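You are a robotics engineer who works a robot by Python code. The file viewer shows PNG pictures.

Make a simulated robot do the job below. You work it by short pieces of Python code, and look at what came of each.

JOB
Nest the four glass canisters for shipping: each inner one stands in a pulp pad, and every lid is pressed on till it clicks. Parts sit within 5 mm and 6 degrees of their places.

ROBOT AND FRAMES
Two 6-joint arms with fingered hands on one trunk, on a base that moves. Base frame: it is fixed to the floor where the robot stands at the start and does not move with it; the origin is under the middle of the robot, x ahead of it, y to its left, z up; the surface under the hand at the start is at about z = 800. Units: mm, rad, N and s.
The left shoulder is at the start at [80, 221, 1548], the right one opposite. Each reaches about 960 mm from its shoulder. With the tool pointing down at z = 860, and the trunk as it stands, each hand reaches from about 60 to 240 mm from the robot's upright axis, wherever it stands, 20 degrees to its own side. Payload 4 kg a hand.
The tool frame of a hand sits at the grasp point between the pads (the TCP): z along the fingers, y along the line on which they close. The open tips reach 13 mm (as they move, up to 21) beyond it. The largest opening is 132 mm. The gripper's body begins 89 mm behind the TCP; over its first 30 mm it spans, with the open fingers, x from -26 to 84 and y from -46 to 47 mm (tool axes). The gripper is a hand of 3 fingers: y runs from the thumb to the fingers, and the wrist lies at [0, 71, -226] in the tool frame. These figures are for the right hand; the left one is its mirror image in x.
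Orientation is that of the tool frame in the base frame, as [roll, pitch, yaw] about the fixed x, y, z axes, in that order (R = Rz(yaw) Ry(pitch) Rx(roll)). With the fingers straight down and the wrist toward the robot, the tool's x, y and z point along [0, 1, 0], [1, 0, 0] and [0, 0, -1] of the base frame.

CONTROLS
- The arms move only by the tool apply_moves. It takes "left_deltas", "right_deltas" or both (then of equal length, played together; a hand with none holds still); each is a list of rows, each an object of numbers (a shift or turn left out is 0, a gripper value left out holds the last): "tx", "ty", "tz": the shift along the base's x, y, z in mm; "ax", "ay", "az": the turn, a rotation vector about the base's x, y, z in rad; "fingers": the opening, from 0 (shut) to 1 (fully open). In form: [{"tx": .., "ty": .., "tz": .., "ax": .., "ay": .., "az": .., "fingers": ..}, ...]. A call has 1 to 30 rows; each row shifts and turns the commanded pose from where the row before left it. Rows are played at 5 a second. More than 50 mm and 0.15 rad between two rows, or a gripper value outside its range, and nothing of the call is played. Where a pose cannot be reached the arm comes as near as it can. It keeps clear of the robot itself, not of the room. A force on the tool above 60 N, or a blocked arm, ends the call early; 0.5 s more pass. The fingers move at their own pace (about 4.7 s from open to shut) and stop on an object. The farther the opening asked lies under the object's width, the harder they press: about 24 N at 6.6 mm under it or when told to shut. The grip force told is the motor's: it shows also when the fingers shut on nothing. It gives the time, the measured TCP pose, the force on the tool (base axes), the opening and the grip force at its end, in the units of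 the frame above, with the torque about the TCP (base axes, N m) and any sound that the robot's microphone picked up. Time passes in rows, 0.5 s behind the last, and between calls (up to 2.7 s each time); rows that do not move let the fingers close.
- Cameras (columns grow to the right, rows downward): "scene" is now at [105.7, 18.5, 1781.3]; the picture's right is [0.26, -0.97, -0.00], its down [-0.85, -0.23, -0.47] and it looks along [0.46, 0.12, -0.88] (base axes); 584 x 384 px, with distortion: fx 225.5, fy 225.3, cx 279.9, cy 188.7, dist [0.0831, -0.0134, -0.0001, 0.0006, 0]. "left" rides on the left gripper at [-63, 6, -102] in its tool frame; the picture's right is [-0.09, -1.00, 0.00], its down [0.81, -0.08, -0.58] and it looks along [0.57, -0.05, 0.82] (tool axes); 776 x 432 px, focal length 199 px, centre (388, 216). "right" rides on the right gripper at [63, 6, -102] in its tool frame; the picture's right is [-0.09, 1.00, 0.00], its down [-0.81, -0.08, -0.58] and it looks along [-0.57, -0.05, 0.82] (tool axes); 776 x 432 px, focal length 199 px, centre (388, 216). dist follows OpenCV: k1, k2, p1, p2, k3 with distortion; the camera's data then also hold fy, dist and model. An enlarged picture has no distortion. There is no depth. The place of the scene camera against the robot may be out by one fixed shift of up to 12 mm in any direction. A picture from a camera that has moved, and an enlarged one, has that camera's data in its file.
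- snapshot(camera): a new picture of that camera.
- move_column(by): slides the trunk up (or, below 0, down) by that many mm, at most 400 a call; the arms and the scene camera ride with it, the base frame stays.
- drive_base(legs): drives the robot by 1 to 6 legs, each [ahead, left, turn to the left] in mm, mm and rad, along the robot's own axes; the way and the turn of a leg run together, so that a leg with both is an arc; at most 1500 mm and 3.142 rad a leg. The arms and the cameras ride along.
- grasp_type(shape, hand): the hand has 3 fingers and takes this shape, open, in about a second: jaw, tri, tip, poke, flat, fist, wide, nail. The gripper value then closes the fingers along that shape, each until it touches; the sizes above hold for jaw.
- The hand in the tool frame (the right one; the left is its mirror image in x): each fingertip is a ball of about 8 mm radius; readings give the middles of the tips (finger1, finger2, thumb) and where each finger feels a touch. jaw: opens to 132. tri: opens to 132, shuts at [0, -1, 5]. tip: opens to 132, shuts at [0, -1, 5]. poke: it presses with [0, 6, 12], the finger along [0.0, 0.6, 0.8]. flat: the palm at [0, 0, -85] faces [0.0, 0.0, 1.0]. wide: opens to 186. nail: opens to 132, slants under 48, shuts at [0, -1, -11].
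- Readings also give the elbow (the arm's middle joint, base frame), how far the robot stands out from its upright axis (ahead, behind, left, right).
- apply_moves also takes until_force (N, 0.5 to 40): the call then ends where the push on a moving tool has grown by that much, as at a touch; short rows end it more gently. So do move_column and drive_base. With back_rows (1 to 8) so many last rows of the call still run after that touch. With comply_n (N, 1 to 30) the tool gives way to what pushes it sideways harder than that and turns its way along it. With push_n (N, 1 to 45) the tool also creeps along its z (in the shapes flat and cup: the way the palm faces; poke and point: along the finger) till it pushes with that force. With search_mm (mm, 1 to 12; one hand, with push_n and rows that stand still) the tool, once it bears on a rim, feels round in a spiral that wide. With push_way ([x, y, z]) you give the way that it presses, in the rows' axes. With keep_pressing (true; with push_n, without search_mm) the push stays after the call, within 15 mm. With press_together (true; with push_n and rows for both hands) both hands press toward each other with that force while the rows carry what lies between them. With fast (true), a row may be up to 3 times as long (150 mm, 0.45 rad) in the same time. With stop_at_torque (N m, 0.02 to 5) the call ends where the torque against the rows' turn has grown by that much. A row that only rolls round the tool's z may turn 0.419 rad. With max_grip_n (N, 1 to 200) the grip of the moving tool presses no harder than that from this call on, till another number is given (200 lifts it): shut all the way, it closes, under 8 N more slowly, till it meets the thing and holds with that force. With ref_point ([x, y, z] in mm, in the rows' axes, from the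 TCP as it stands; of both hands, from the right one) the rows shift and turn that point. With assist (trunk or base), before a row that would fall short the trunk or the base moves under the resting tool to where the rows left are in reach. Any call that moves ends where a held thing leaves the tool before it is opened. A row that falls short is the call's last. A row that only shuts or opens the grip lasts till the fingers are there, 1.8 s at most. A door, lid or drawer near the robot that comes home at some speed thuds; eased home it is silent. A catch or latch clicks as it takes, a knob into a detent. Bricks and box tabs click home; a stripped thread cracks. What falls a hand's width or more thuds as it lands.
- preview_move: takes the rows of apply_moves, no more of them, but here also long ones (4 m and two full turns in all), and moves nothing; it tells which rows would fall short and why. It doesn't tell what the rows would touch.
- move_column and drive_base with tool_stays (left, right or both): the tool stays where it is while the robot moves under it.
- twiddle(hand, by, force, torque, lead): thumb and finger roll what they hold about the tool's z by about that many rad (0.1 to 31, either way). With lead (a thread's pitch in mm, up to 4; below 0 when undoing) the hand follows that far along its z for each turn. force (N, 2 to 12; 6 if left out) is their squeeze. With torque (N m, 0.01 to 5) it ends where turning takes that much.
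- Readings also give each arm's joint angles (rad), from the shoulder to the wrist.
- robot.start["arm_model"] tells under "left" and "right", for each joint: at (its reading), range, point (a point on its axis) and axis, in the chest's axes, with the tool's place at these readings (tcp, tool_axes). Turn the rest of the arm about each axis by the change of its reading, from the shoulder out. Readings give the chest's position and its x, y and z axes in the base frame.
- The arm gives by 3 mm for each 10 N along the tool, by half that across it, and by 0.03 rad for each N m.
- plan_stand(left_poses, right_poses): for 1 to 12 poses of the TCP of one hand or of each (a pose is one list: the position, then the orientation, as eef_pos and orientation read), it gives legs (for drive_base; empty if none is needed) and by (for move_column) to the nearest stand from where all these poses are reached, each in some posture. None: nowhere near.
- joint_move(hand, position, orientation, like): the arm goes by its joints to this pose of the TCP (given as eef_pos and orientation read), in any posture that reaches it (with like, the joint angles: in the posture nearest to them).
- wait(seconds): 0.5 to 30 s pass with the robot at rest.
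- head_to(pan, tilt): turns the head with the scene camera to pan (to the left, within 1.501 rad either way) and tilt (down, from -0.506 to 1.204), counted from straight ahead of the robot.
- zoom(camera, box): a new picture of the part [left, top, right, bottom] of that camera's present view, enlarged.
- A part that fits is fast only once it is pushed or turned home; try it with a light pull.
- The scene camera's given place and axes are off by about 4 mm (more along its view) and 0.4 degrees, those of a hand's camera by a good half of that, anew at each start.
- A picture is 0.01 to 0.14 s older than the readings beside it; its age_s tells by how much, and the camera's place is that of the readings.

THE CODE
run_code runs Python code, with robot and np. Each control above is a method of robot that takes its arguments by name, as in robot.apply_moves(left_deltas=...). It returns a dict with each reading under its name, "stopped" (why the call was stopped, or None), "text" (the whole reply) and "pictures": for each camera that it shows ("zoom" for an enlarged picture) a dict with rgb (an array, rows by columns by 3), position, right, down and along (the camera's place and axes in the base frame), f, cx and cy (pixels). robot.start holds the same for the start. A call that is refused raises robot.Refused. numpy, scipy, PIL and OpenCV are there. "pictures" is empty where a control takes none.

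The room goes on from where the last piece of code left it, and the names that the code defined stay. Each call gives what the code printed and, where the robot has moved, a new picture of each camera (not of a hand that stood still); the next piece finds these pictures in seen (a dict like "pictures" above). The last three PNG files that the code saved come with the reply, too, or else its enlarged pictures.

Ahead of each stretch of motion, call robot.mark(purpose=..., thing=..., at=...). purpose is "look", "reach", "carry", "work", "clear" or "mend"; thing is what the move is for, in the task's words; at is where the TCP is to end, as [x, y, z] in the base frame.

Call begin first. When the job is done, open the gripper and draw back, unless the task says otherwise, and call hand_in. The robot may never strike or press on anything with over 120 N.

Request:
begin()

```text
The code runs in /workdir/runs/start0.
time_s: 0.0
left_eef_pos: [729.4, 220.3, 1017.6]
left_orientation: [2.643, 0.0, 1.572]
left_contact_force: [-0.3, -0.5, 0.7]
left_torque: [-0.02, 0.0, -0.02]
left_width: 132.1
left_grasp_force: 0.1
left_shape: jaw
left_fingertips: [[-11.8, 74.5, 4.8], [12.1, 74.1, 5.3], [0.0, -75.4, 4.8]]
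left_joint angles: [0.0, 0.639, 0.0, 0.99, 0.0, -1.826, 0.0]
left_elbow: [335.8, 221.7, 1270.3]
right_eef_pos: [646.3, -220.9, 985.2]
right_orientation: [-3.14, 0.0, 1.571]
right_contact_force: [-1.3, 0.2, -0.2]
right_torque: [-0.01, 0.03, 0.03]
right_width: 131.9
right_grasp_force: 0.1
right_shape: jaw
right_fingertips: [[13.0, 74.0, 4.8], [-11.9, 74.3, 4.8], [0.1, -75.0, 4.3]]
right_joint angles: [-0.002, 0.86, 0.0, 0.469, 0.002, -2.025, 0.002]
right_elbow: [389.3, -218.8, 1331.2]
trunk travel left (down, up): [-801.0, 39.0]
robot x, y, heading: [-1.2, -2.3, 0.004]
stands out: [807.0, 290.0, 293.0, 293.0]
chest position: [5.3, 0.0, 1548.2]
chest axes: [[1.0, 0.0, -0.0038], [0.0, 1.0, 0.0], [0.0038, 0.0, 1.0]]
head pan, tilt: [0.262, 1.072]
at 0 s; pictures: scene, right, left
```

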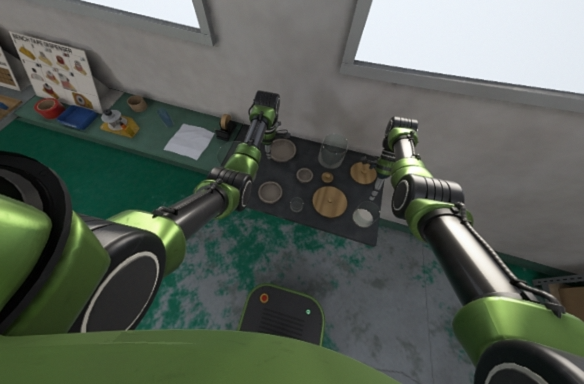

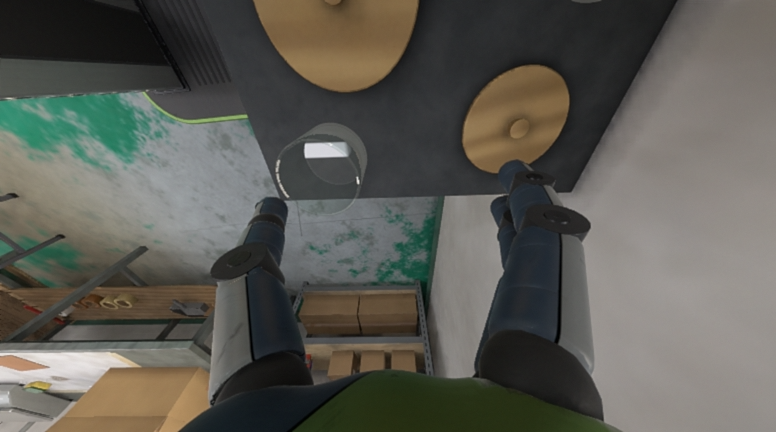

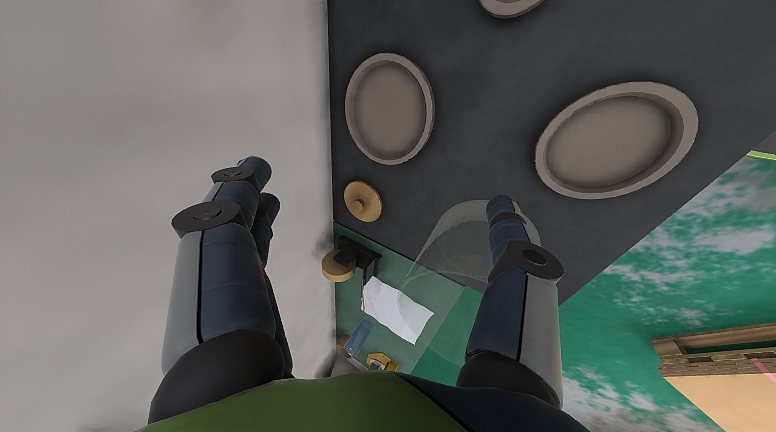

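```python
from PIL import Image
import cv2
print(robot.start.keys())
for k,v in robot.start['pictures'].items():
    print(k,{a:b for a,b in v.items() if a!='rgb'})
z=robot.zoom(camera='scene',box=[215,110,400,250])
print(z['text'])
p=z['pictures']['zoom']; print({a:b for a,b in p.items() if a!='rgb'},p['rgb'].shape)
Z0=p
print(robot.start['arm_model'])
```

```text
dict_keys(['stopped', 'text', 'time_s', 'left_eef_pos', 'left_orientation', 'left_contact_force', 'left_torque', 'left_width', 'left_grasp_force', 'left_shape', 'left_fingertips', 'left_joint angles', 'left_elbow', 'right_eef_pos', 'right_orientation', 'right_contact_force', 'right_torque', 'right_width', 'right_grasp_force', 'right_shape', 'right_fingertips', 'right_joint angles', 'right_elbow', 'trunk travel left (down, up)', 'robot x, y, heading', 'stands out', 'chest position', 'chest axes', 'head pan, tilt', 'pictures', 'arm_model'])
scene {'position': array([ 105.7,   18.5, 1781.3]), 'right': array([ 0.2586, -0.966 , -0.001 ]), 'down': array([-0.8502, -0.2271, -0.475 ]), 'along': array([ 0.4586,  0.1237, -0.88  ]), 'f': 225.5, 'cx': 279.9, 'cy': 188.7, 'fy': 225.3, 'dist': array([ 0.0831, -0.0134, -0.0001,  0.0006,  0.    ]), 'model': 'radial', 'age_s': 0.098}
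right {'position': array([ 651.9, -157.2, 1087.3]), 'right': array([ 0.996 , -0.09  , -0.0033]), 'down': array([-0.0717, -0.8147,  0.5754]), 'along': array([-0.0545, -0.5728, -0.8179]), 'f': 199.2, 'cx': 388.0, 'cy': 216.0, 'age_s': 0.084}
left {'position': array([ 684.1,  156.7, 1109.2]), 'right': array([-0.8744, -0.0934, -0.4762]), 'down': array([-0.342 ,  0.8149,  0.468 ]), 'along': array([ 0.3443,  0.5721, -0.7444]), 'f': 199.2, 'cx': 388.0, 'cy': 216.0, 'age_s': 0.074}
2.77 times; it has an f, cx and cy of its own
{'position': array([ 105.7,   18.5, 1781.3]), 'right': array([ 0.2586, -0.966 , -0.001 ]), 'down': array([-0.8502, -0.2271, -0.475 ]), 'along': array([ 0.4586,  0.1237, -0.88  ]), 'f': 625.6, 'cx': 218.4, 'cy': 216.0, 'age_s': 0.098} (385, 584, 3)
{'left': {'at': [0.0, 0.63931, 0.0, 0.99013, 0.0, -1.82474, 0.00017], 'range': [[-1.8675, 1.8675], [-1.15192, 2.16421], [0.0, 0.0], [0.03491, 2.56563], [-2.86234, 2.86234], [-2.00713, 2.00713], [-3.00197, 3.00197]], 'point': [[73.7, 220.8, 104.0], [74.1, 220.8, 0.4], [141.6, 220.8, -89.6], [329.3, 220.8, -276.9], [440.9, 220.8, -308.0], [673.0, 220.8, -293.5], [659.7, 220.8, -362.2]], 'axis': [[-0.0038, 0.0, 1.0], [0.0, -1.0, 0.0], [0.0, 0.0, 0.0], [0.0, -1.0, 0.0], [-0.9981, 0.0, -0.0623], [0.0, -1.0, -0.0001], [0.1905, -0.0001, 0.9817]], 'slides': [False, False, False, False, False, False, False], 'tcp': [720.6, 220.8, -525.1], 'tool_axes': [[-0.0002, 1.0, 0.0001], [0.8745, 0.0001, 0.4851], [0.4851, 0.0002, -0.8745]]}, 'right': {'at': [-0.0014, 0.85957, 0.0, 0.46967, 0.00105, -2.02511, 0.00157], 'range': [[-1.8675, 1.8675], [-1.15192, 2.16421], [0.0, 0.0], [0.03491, 2.56563], [-2.86234, 2.86234], [-2.00713, 2.00713], [-3.00197, 3.00197]], 'point': [[73.7, -220.9, 104.0], [74.1, -220.9, 0.4], [159.6, -220.7, -72.7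], [383.8, -220.4, -214.4], [481.2, -220.3, -277.0], [707.3, -220.0, -331.8], [662.6, -220.0, -385.7]], 'axis': [[0.0038, 0.0, -1.0], [0.0014, -1.0, 0.0], [0.0, 0.0, 0.0], [0.0014, -1.0, 0.0], [0.9719, 0.0014, -0.2354], [0.0012, -1.0, -0.001], [-0.6381, 0.0, -0.7699]], 'slides': [False, False, False, False, False, False, False], 'tcp': [637.9, -220.0, -557.8], 'tool_axes': [[0.0, 1.0, 0.0], [1.0, 0.0, 0.0061], [0.0061, 0.0, -1.0]]}}
at 0 s; pictures: 002_zoom.png
```

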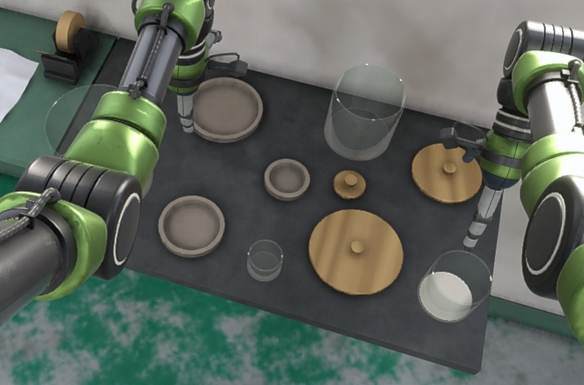

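```python
def zoom(cam,box):
    z=robot.zoom(camera=cam,box=box); return z['pictures']['zoom']
ZA=zoom('scene',[305,122,395,182])
ZB=zoom('scene',[300,172,390,232])
ZC=zoom('scene',[245,160,335,220])
ZD=zoom('scene',[220,125,310,185])
for n,p in zip('ABCD',(ZA,ZB,ZC,ZD)):
    print(n,p['rgb'].shape,p['f'],p['cx'],p['cy'])
def save(p,name,s=2):
    im=Image.fromarray(p['rgb'] if isinstance(p,dict) else p); im=im.resize((im.width*s,im.height*s),Image.BICUBIC); im.save(name)
save(ZA,'ZA.png');save(ZB,'ZB.png');save(ZC,'ZC.png')
```

```text
A (385, 584, 3) 1455.7 -152.3 427.2
B (385, 584, 3) 1450.1 -119.7 107.2
C (385, 584, 3) 1448.2 227.8 184.2
D (385, 584, 3) 1455.7 387.3 408.6
at 0 s; pictures: ZA.png, ZB.png, ZC.png
```

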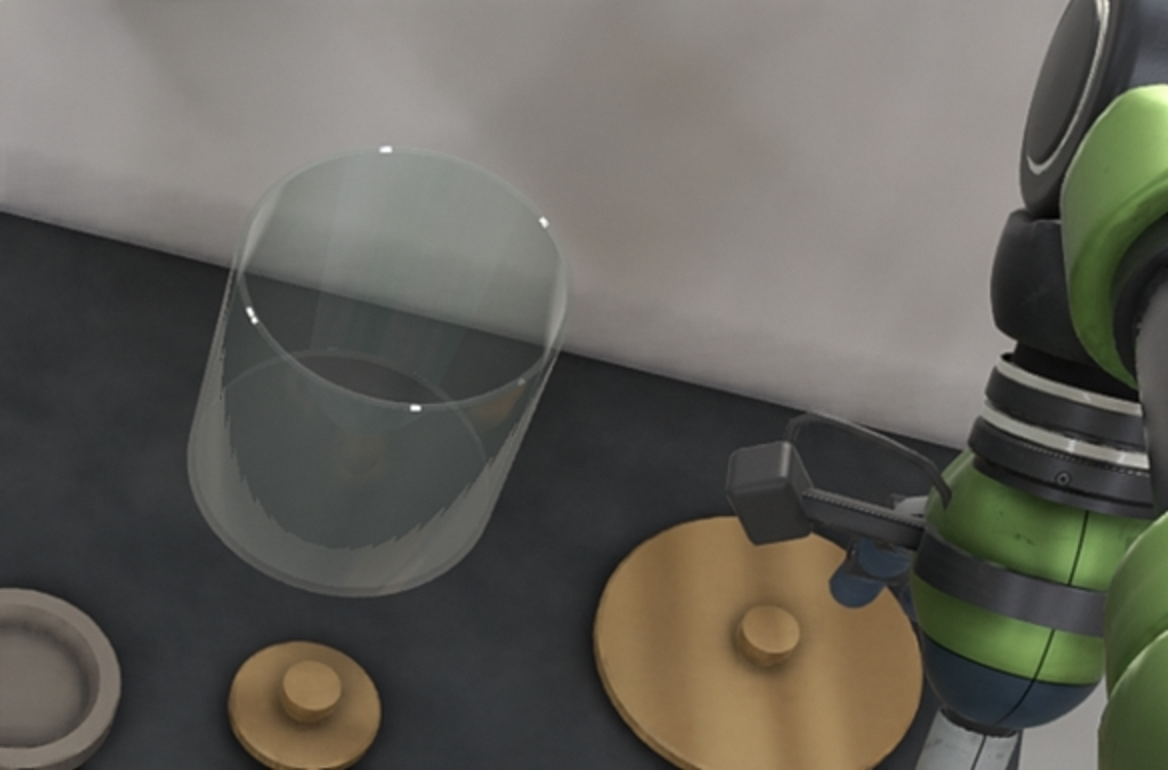

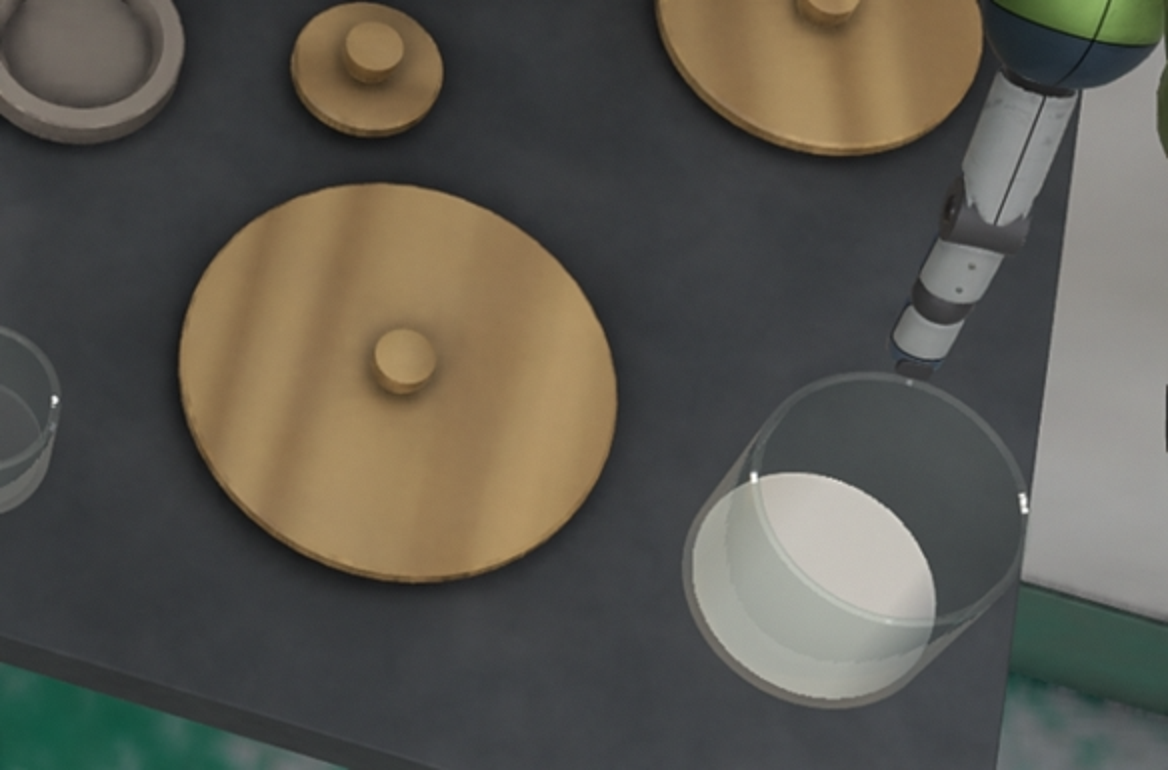

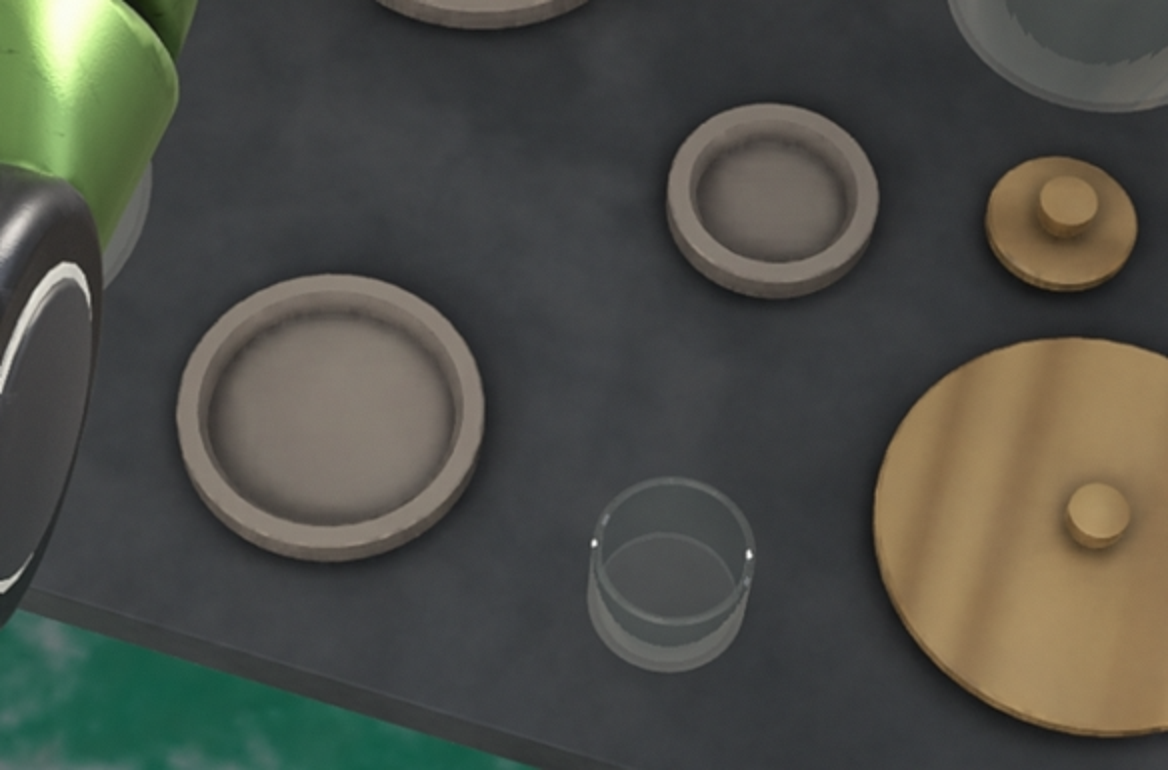

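```python
L1=zoom('left',[300,20,560,250])
L2=zoom('left',[330,150,600,400])
R1=zoom('right',[230,0,600,230])
for n,p in zip('ABC',(L1,L2,R1)):
    print(n,p['rgb'].shape,p['f'],p['cx'],p['cy'])
save(ZD,'ZD.png');save(L2,'L2.png');save(R1,'R1.png')
```

```text
A (432, 776, 3) 374.2 309.1 368.1
B (432, 776, 3) 344.3 254.9 114.0
C (432, 776, 3) 374.2 337.3 405.7
at 0 s; pictures: ZD.png, L2.png, R1.png
```

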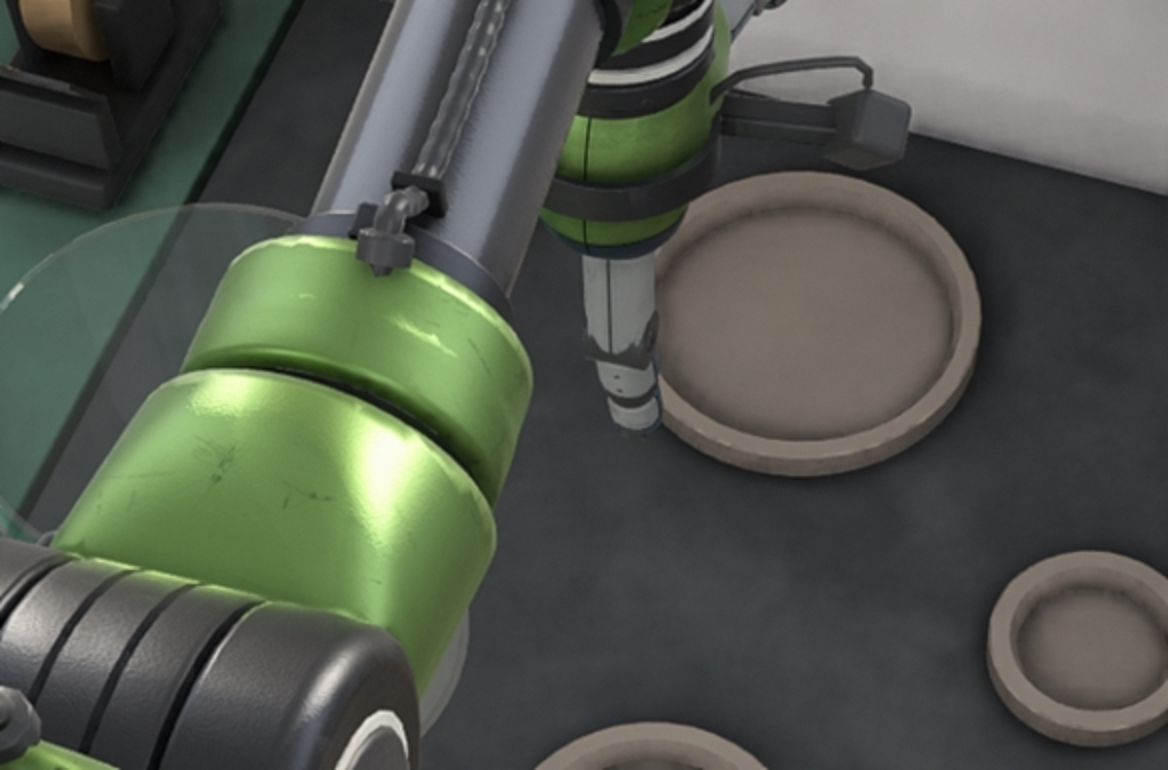

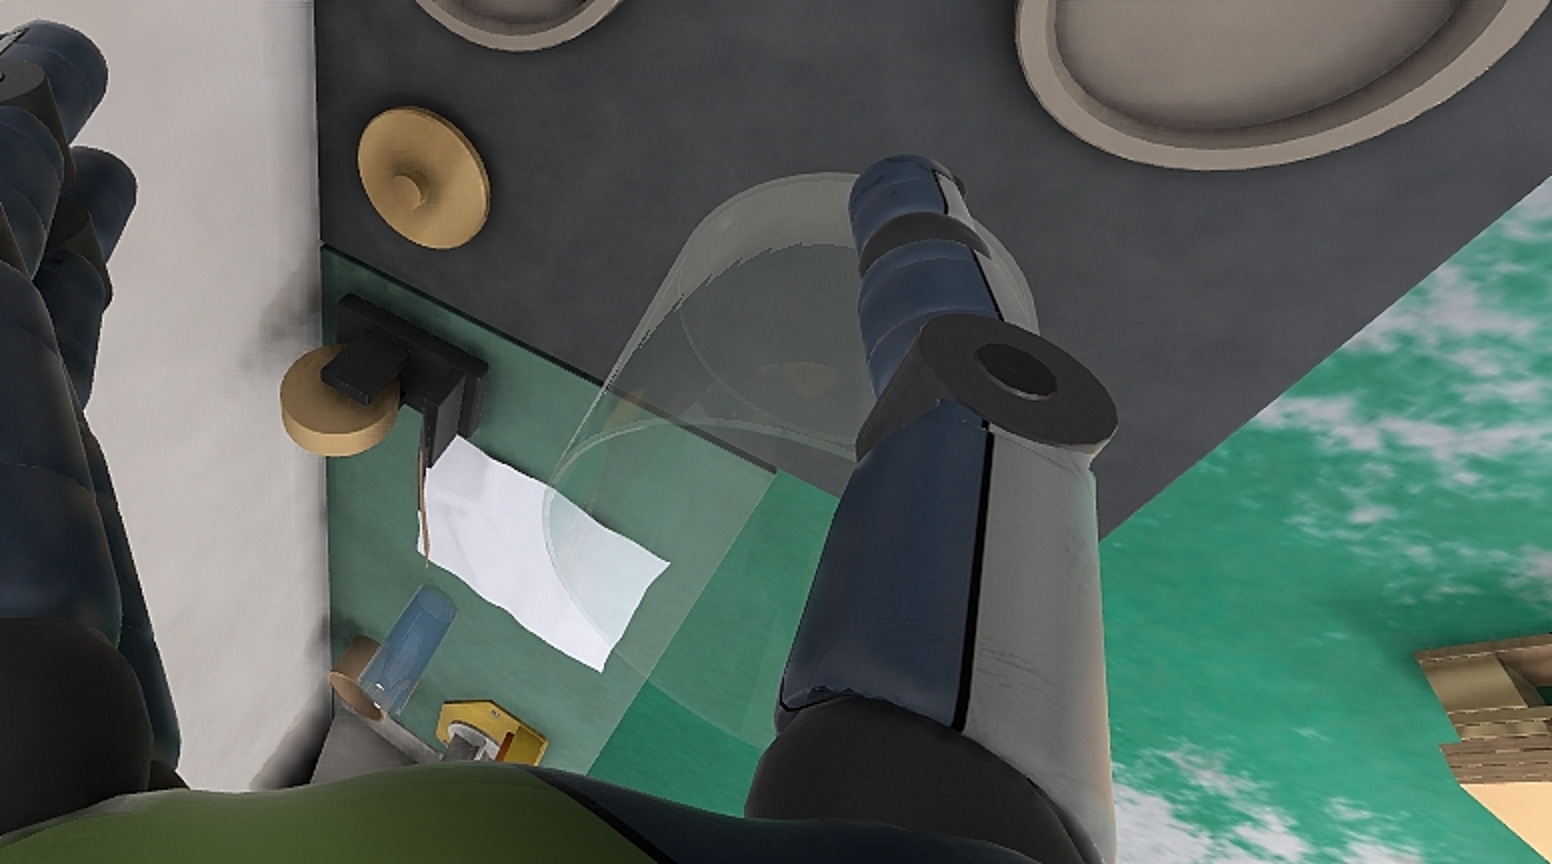

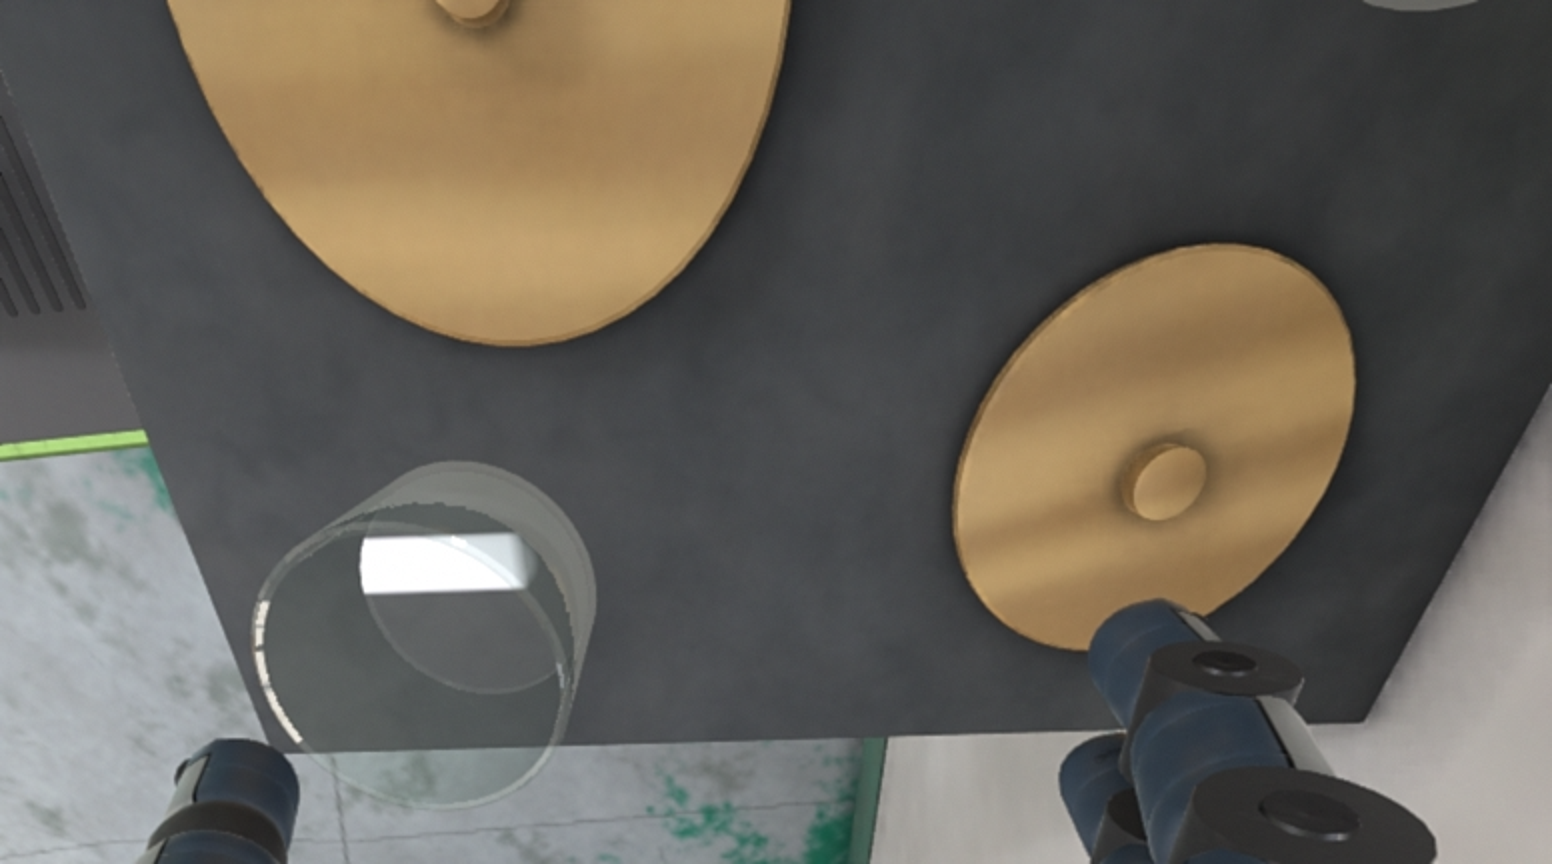

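```python
from scipy.optimize import least_squares
from scipy.spatial.transform import Rotation as Rot
from scipy import ndimage as ndi
np.set_printoptions(precision=2,suppress=True,linewidth=160)
def ray(p,u,v):
    d=p['along']+p['right']*(u-p['cx'])/p['f']+p['down']*(v-p['cy'])/p['f']; return d/np.linalg.norm(d)
def bp(p,u,v,z):
    d=ray(p,u,v); return p['position']+d*(z-p['position'][2])/d[2]
def proj(p,X):
    X=np.atleast_2d(X)-p['position']; w=X@p['along']
    return np.stack([p['cx']+p['f']*(X@p['right'])/w,p['cy']+p['f']*(X@p['down'])/w],1)
def circ(x,y,z,r,n=120):
    t=np.linspace(0,2*np.pi,n,endpoint=False); return np.stack([x+r*np.cos(t),y+r*np.sin(t),z+0*t],1)
def fitc(p,pts,z,s=2):
    P=np.array([bp(p,u/s,v/s,z)[:2] for u,v in pts])
    f=lambda q:np.hypot(*(P-q[:2]).T)-q[2]
    r=least_squares(f,[*P.mean(0),30]); return np.r_[r.x,np.abs(r.fun).max()]
def overlay(p,cs,name,s=2,pts=None,gain=1.0):
    im=cv2.resize(np.clip(p['rgb'].astype(float)*gain,0,255).astype(np.uint8),None,fx=s,fy=s,interpolation=cv2.INTER_CUBIC)
    for c in cs:
        X=circ(*c,n=60) if len(np.shape(c))==1 else c
        for u,v in proj(p,X):
            if abs(u)<5000 and abs(v)<5000: cv2.circle(im,(int(round(u*s-0.5)),int(round(v*s-0.5))),1,(255,0,0),-1)
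    if pts is not None:
        for u,v in proj(p,pts): cv2.drawMarker(im,(int(u*s),int(v*s)),(0,255,0),cv2.MARKER_CROSS,10,1)
    Image.fromarray(im).save(name)
def tri(obs):
    A=np.zeros((3,3));b=np.zeros(3)
    for p,u,v in obs:
        d=ray(p,u,v);M=np.eye(3)-np.outer(d,d);A+=M;b+=M@p['position']
    X=np.linalg.solve(A,b)
    return X,[np.linalg.norm(np.cross(X-p['position'],ray(p,u,v))) for p,u,v in obs]
print('knob L3',tri([(ZA,770/2,629/2),(R1,1170/2,482/2)]))
print('C3 bottom',fitc(ZA,[(188,460),(200,515),(250,572),(340,597),(420,583),(470,545)],800))
for z in (900,920,940): print('C3 top',z,fitc(ZA,[(386,146),(546,220),(571,290),(523,386),(416,411),(248,317),(235,262),(290,173)],z))
print('C2 bottom',fitc(ZB,[(683,565),(700,635),(760,692),(830,709),(900,690)],800))
for z in (870,885,900): print('C2 top',z,fitc(ZB,[(870,371),(960,397),(1028,500),(1000,592),(900,626),(800,578),(749,478),(785,400)],z), fitc(R1,[(252,630),(290,740),(430,809),(540,765),(573,690),(530,590),(380,520),(290,555)],z))
print('C2 bottom R',fitc(R1,[(400,477),(460,460),(540,490),(597,600),(580,545)],800))
print('C1 bottom',fitc(ZC,[(587,595),(605,645),(665,671),(725,650),(745,610)],800))
for z in (840,850,860): print('C1 top',z,fitc(ZC,[(672,477),(755,555),(672,626),(591,545),(615,500),(733,500),(615,603)],z))
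print('P2',fitc(ZC,[(330,274),(177,410),(484,405),(330,546),(220,315),(440,315)],815),fitc(ZC,[(330,292),(197,410),(465,405),(330,526)],815))
print('P1',fitc(ZC,[(770,103),(667,195),(879,195),(775,283)],815),fitc(ZC,[(770,121),(690,195),(857,195),(775,263)],815))
print('P3',fitc(ZD,[(805,171),(981,315),(810,458),(690,200),(670,410),(930,215)],815),fitc(ZD,[(805,187),(961,315),(810,440),(680,395),(690,222)],815))
print('L4',fitc(ZB,[(380,183),(179,365),(617,395),(420,577),(540,245),(230,490)],812))
print('L1',fitc(ZB,[(362,2),(291,65),(443,70),(370,132)],812))
print('L3',fitc(ZA,[(720,517),(595,630),(640,730),(922,680),(630,553)],812),fitc(R1,[(1220,245),(1355,385),(960,510),(1080,650),(1080,298),(1300,540)],812))
print('L2',fitc(L2,[(405,108),(358,160),(440,248),(486,195),(460,135),(385,220)],812))
print('C4 bottom',fitc(L2,[(690,235),(740,192),(820,172),(1000,245),(1038,320)],800))
for z in (950,970,990): print('C4 top',z,fitc(ZD,[(10,292),(80,235),(220,203),(305,215),(0,515),(30,537)],z),fitc(L2,[(850,445),(700,418),(600,436),(543,520),(575,612),(660,680),(750,725)],z))
```

```text
knob L3 (array([ 804.37, -223.47,  830.3 ]), [np.float64(0.6879890544521012), np.float64(0.6879890544521419)])
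C3 bottom [856.86 -52.43  61.08   1.22]
C3 top 900 [880.04 -55.64  64.79   0.89]
C3 top 920 [862.47 -53.96  63.32   0.87]
C3 top 940 [844.9  -52.27  61.85   0.85]
C2 bottom [ 566.53 -247.31   45.27    0.5 ]
C2 top 870 [ 575.07 -251.49   46.76    1.02] [ 559.73 -252.27   49.26    1.42]
C2 top 885 [ 567.35 -247.04   45.99    1.  ] [ 566.09 -245.7    45.86    1.33]
C2 top 900 [ 559.62 -242.6    45.22    0.98] [ 572.45 -239.14   42.46    1.23]
C2 bottom R [ 564.96 -247.38   46.67    1.08]
C1 bottom [544.1   56.49  29.32   0.33]
C1 top 840 [544.84  56.38  29.32   0.6 ]
C1 top 850 [540.18  55.98  29.01   0.6 ]
C1 top 860 [535.51  55.58  28.7    0.59]
P2 [581.27 195.94  57.77   0.52] [581.45 195.42  50.06   0.37]
P1 [717.5   54.59  41.51   0.05] [717.74  54.45  32.74   0.02]
P3 [844.02 205.73  74.78   0.54] [843.88 205.55  66.23   0.25]
L4 [607.15 -89.22  80.14   0.21]
L1 [735.45 -56.96  29.63   0.06]
L3 [ 806.75 -225.11   63.35    0.24] [ 807.69 -225.2    63.37    1.4 ]
L2 [884.82 376.81  46.86   0.93]
C4 bottom [645.77 375.59  81.11   0.57]
C4 top 950 [653.79 376.94  82.83   0.7 ] [648.21 394.01  83.44   6.38]
C4 top 970 [640.6  368.32  80.83   0.68] [652.72 364.2   72.96   5.58]
C4 top 990 [627.42 359.69  78.84   0.67] [657.23 334.38  62.47   4.78]
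at 0 s; pictures: none, as the robot has not moved
```

```python
L3=zoom('left',[525,75,705,205])
L4=zoom('left',[335,45,445,170])
ZE=zoom('scene',[290,163,322,187])
print(L3['f'],L4['f'],ZE['f'])
def enh(p,lo=40,hi=170):
    return np.clip((p['rgb'].astype(float)-lo)*255/(hi-lo),0,255).astype(np.uint8)
save(enh(L3),'L3.png');save(enh(L4),'L4.png');save(enh(ZE),'ZE.png')
```

```text
662.1 688.6 3627.6
at 0 s; pictures: L3.png, L4.png, ZE.png
```

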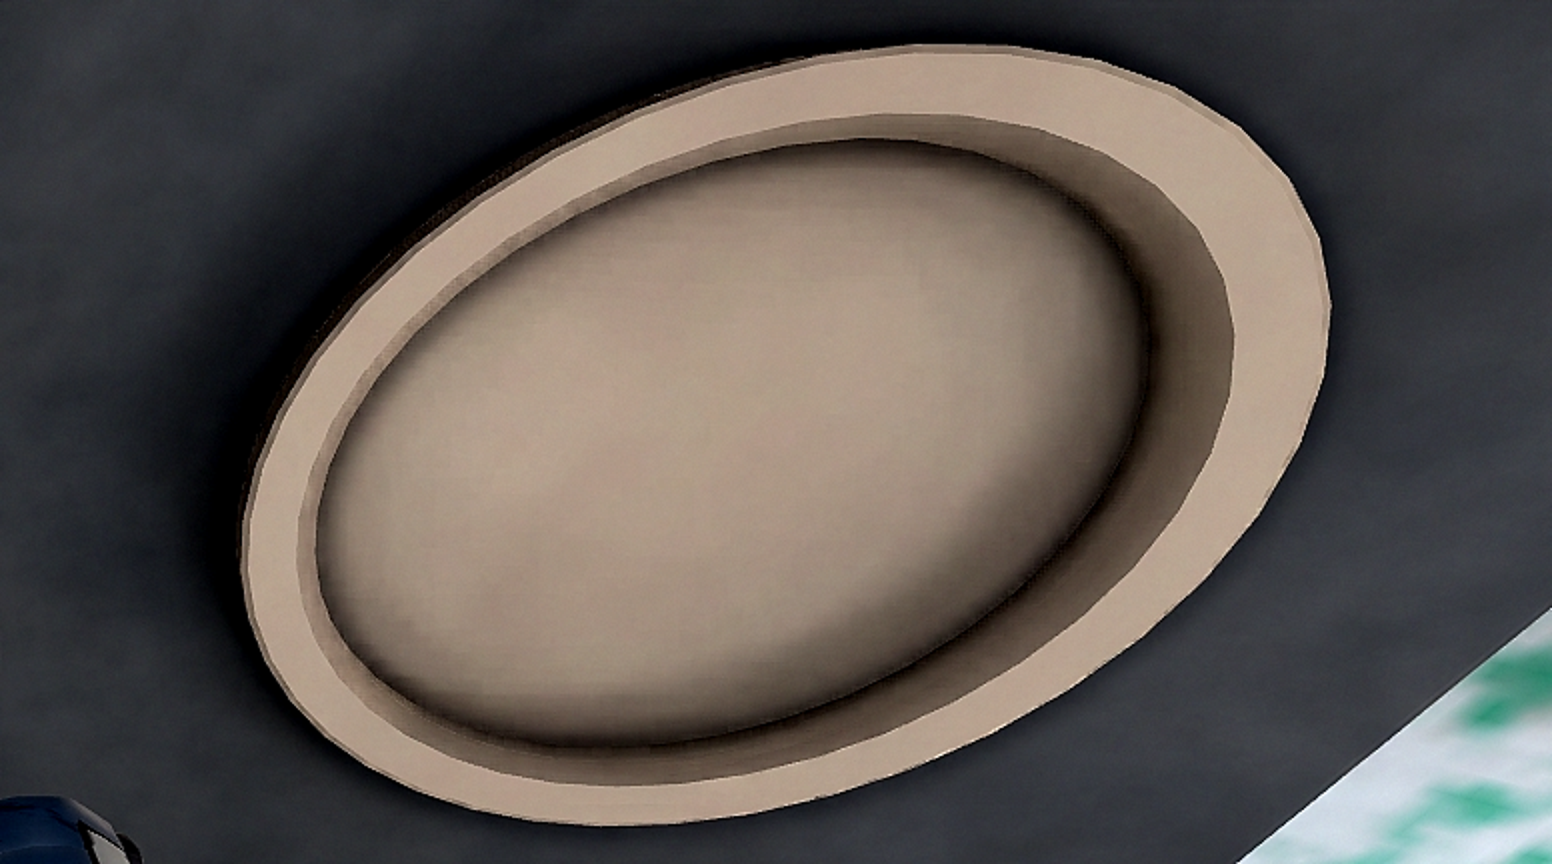

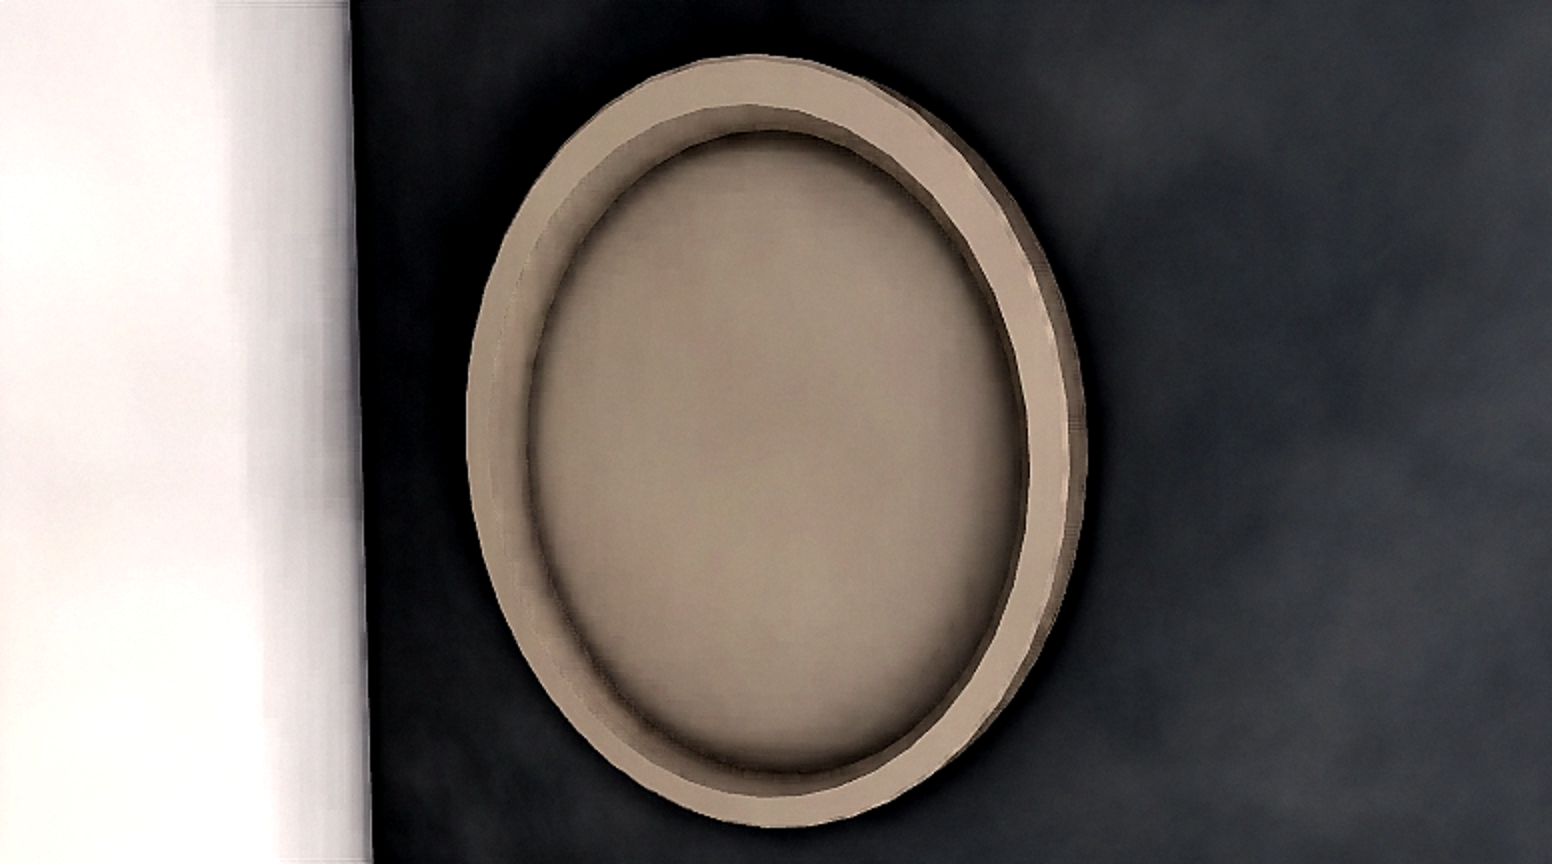

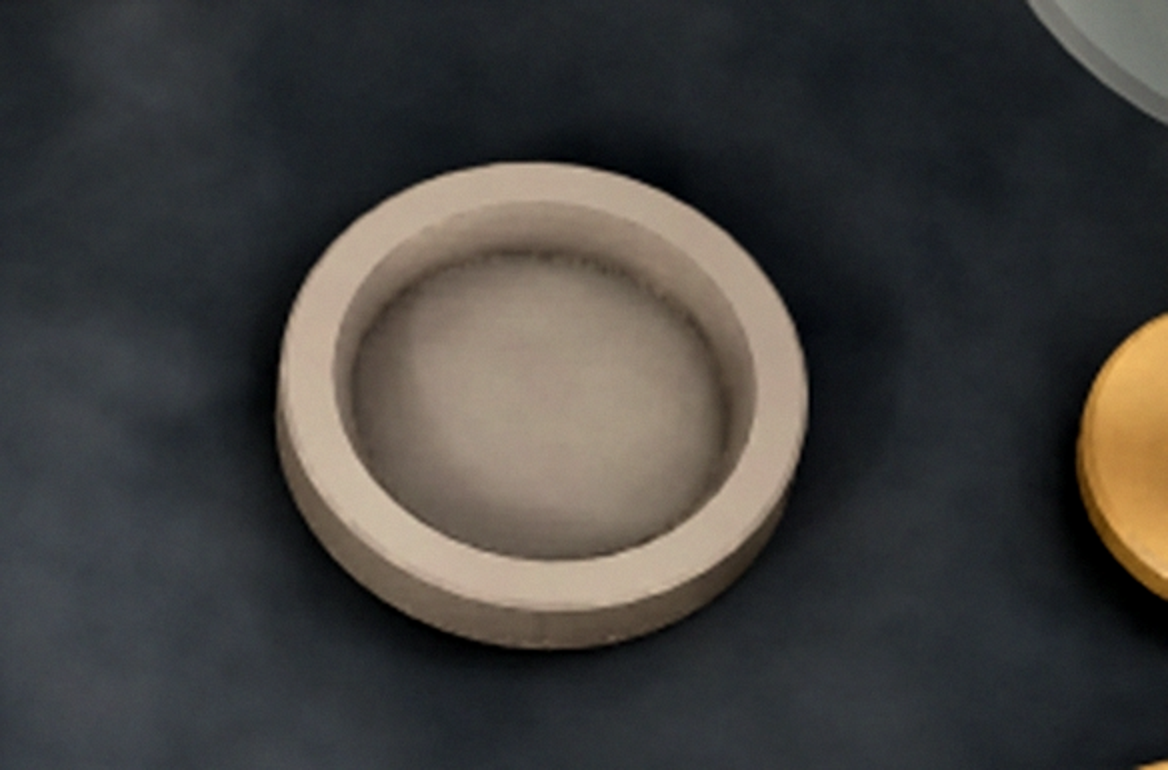

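```python
P2o=[(970,44),(1100,60),(1240,125),(1331,305),(1259,518),(1000,727),(620,826),(380,772),(241,560),(315,356),(553,150)]
P2i=[(912,114),(1040,129),(1158,186),(1235,335),(1128,575),(900,722),(600,786),(400,727),(297,550),(370,340),(600,183)]
P2f=[(1151,350),(1100,480),(1000,605),(800,715),(610,746),(450,715)]
P2k=[(315,545),(370,368),(500,260),(700,167),(860,139),(980,152)]
for z in (812,815,818):
    print(z,'outer',fitc(L3,P2o,z),'inner',fitc(L3,P2i,z))
for z in (802,804,806,808,810):
    print(z,'floor',fitc(L3,P2f,z),'knee',fitc(L3,P2k,z),'all',fitc(L3,P2k+P2f,z))
P3o=[(760,54),(600,115),(500,245),(466,420),(520,645),(640,780),(780,828),(930,772),(1030,640),(1070,450),(1030,250),(900,100)]
P3i=[(755,104),(620,150),(520,260),(1028,450),(990,280),(880,148),(990,655),(775,797),(660,760)]
P3f=[(765,130),(640,175),(560,280),(528,430),(570,620),(680,745),(780,772)]
for z in (812,815,818):
    print(z,'outer',fitc(L4,P3o,z),'inner',fitc(L4,P3i,z))
for z in (802,804,806,808,810): print(z,fitc(L4,P3f,z))
print(fitc(ZE,[(535,161),(281,375),(808,385),(550,611),(350,230),(730,235),(350,535),(745,537)],815))
print(fitc(ZE,[(535,201),(333,375),(757,385),(550,562)],815))
for z in (800,802,804,806): print(z,fitc(ZE,[(277,420),(330,560),(550,650),(700,605),(785,510)],z),fitc(ZE,[(354,385),(410,285),(530,253),(660,292),(728,410)],z))
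```

```text
812 outer [582.58 197.42  58.28   0.29] inner [582.9  197.35  50.69   1.63]
815 outer [583.6  197.01  57.69   0.28] inner [583.92 196.94  50.18   1.61]
818 outer [584.63 196.6   57.1    0.28] inner [584.95 196.53  49.67   1.6 ]
802 floor [581.88 197.94  46.43   0.87] knee [581.8  198.14  47.73   1.12] all [582.5  197.57  47.     1.06]
804 floor [582.54 197.67  46.13   0.86] knee [582.46 197.87  47.41   1.12] all [583.16 197.3   46.69   1.05]
806 floor [583.21 197.41  45.83   0.86] knee [583.13 197.6   47.1    1.11] all [583.82 197.03  46.39   1.05]
808 floor [583.87 197.14  45.52   0.85] knee [583.79 197.33  46.79   1.1 ] all [584.49 196.77  46.08   1.04]
810 floor [584.54 196.87  45.22   0.85] knee [584.46 197.06  46.48   1.09] all [585.15 196.5   45.77   1.03]
812 outer [846.64 206.63  75.27   0.87] inner [847.25 206.78  67.86   1.51]
815 outer [845.   206.12  74.51   0.86] inner [845.6  206.27  67.18   1.49]
818 outer [843.36 205.62  73.75   0.85] inner [843.95 205.77  66.49   1.48]
802 [846.99 206.95  64.69   0.59]
804 [845.93 206.63  64.27   0.58]
806 [844.87 206.3   63.85   0.58]
808 [843.81 205.97  63.43   0.58]
810 [842.75 205.64  63.01   0.57]
[717.4   54.27  41.24   0.56]
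[718.16  54.22  33.18   0.03]
800 [719.    54.46  41.24   0.48] [722.    54.43  29.83   0.56]
802 [717.75  54.38  41.15   0.48] [720.74  54.36  29.77   0.56]
804 [716.5   54.31  41.07   0.48] [719.48  54.29  29.71   0.56]
806 [715.25  54.24  40.99   0.48] [718.23  54.21  29.65   0.56]
at 0 s; pictures: none, as the robot has not moved
```

```python
S=robot.start
def RT(st,h):
    return Rot.from_euler('xyz',st[h+'_orientation']).as_matrix(),np.array(st[h+'_eef_pos'],float)
def cam_in_tool(p,st,h):
    R,t=RT(st,h); q=dict(p)
    q['position']=R.T@(p['position']-t)
    for k in('right','down','along'): q[k]=R.T@p[k]
    return q
def bpx(q,u,v,x):
    d=ray(q,u,v); return q['position']+d*(x-q['position'][0])/d[0]
q=cam_in_tool(S['pictures']['right'],S,'right'); print(q['position'])
for n,(u,v,x) in dict(f_dip=(533,178,21),f_pip=(556,217,22),f_base=(540,380,23),t_ip=(237,260,11),t_base=(260,395,12),ftip=(514,175,12),ttip=(272,211,0)).items(): print(n,bpx(q,u,v,x))
print(proj(q,np.array(S['right_fingertips'])))
# table edges / wall
print('back edge',bp(ZA,0,105,800),bp(ZA,400,202,800),bp(R1,1365/2,720/2,800),bp(L2,322/2,243/2,800))
print('front edge',bp(ZC,15,295,800),bp(ZC,350,380,800),bp(R1,150/2,430/2,800))
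R2=zoom('right',[180,140,640,432]); save(enh(R2,0,140),'R2.png')
ZF=zoom('scene',[345,110,445,205]); save(ZF,'ZF.png')
AM=S['arm_model']
def fk(h,qv,allp=False):
    m=AM[h]; R=np.eye(3); t=np.zeros(3); pts=[]
    for i in range(7):
        a=np.array(m['axis'][i]); p=np.array(m['point'][i]); pts.append(R@p+t)
        if np.linalg.norm(a)<.5: continue
        Ri=Rot.from_rotvec(a/np.linalg.norm(a)*(qv[i]-m['at'][i])).as_matrix()
        t=t+R@(p-Ri@p); R=R@Ri
    out=(R@np.array(m['tool_axes']).T,R@np.array(m['tcp'])+t)
    return out+(np.array(pts),) if allp else out
for h in('left','right'):
    R,t=fk(h,S[h+'_joint angles']); A=np.array(S['chest axes']).T
    print(h,A@t+S['chest position'],S[h+'_eef_pos'],A@R)
```

```text
[  63.7     5.45 -102.11]
f_dip [ 21.    66.05 -19.99]
f_pip [ 22.    55.67 -49.96]
f_base [ 23.    25.51 -91.39]
t_ip [ 11.   -58.03 -49.01]
t_base [ 12.   -26.01 -89.67]
ftip [12.   71.63  2.76]
ttip [ -0.   -75.03   3.85]
[[516.93 171.53]
 [506.46 208.28]
 [272.3  210.47]]
back edge [958.94 110.81 800.  ] [ 942.7  -234.06  800.  ] [ 933.35 -336.54  800.  ] [978.46 471.52 800.  ]
front edge [486.52 284.41 800.  ] [485.49  30.43 800.  ] [ 466.35 -181.69  800.  ]
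left [ 723.42  220.78 1020.05] [729.4, 220.3, 1017.6] [[-0.    0.88  0.48]
 [ 1.   -0.    0.  ]
 [ 0.    0.48 -0.88]]
right [ 641.11 -219.48  988.04] [646.3, -220.9, 985.2] [[-0.  1.  0.]
 [ 1.  0.  0.]
 [ 0.  0. -1.]]
at 0 s; pictures: R2.png, ZF.png
```

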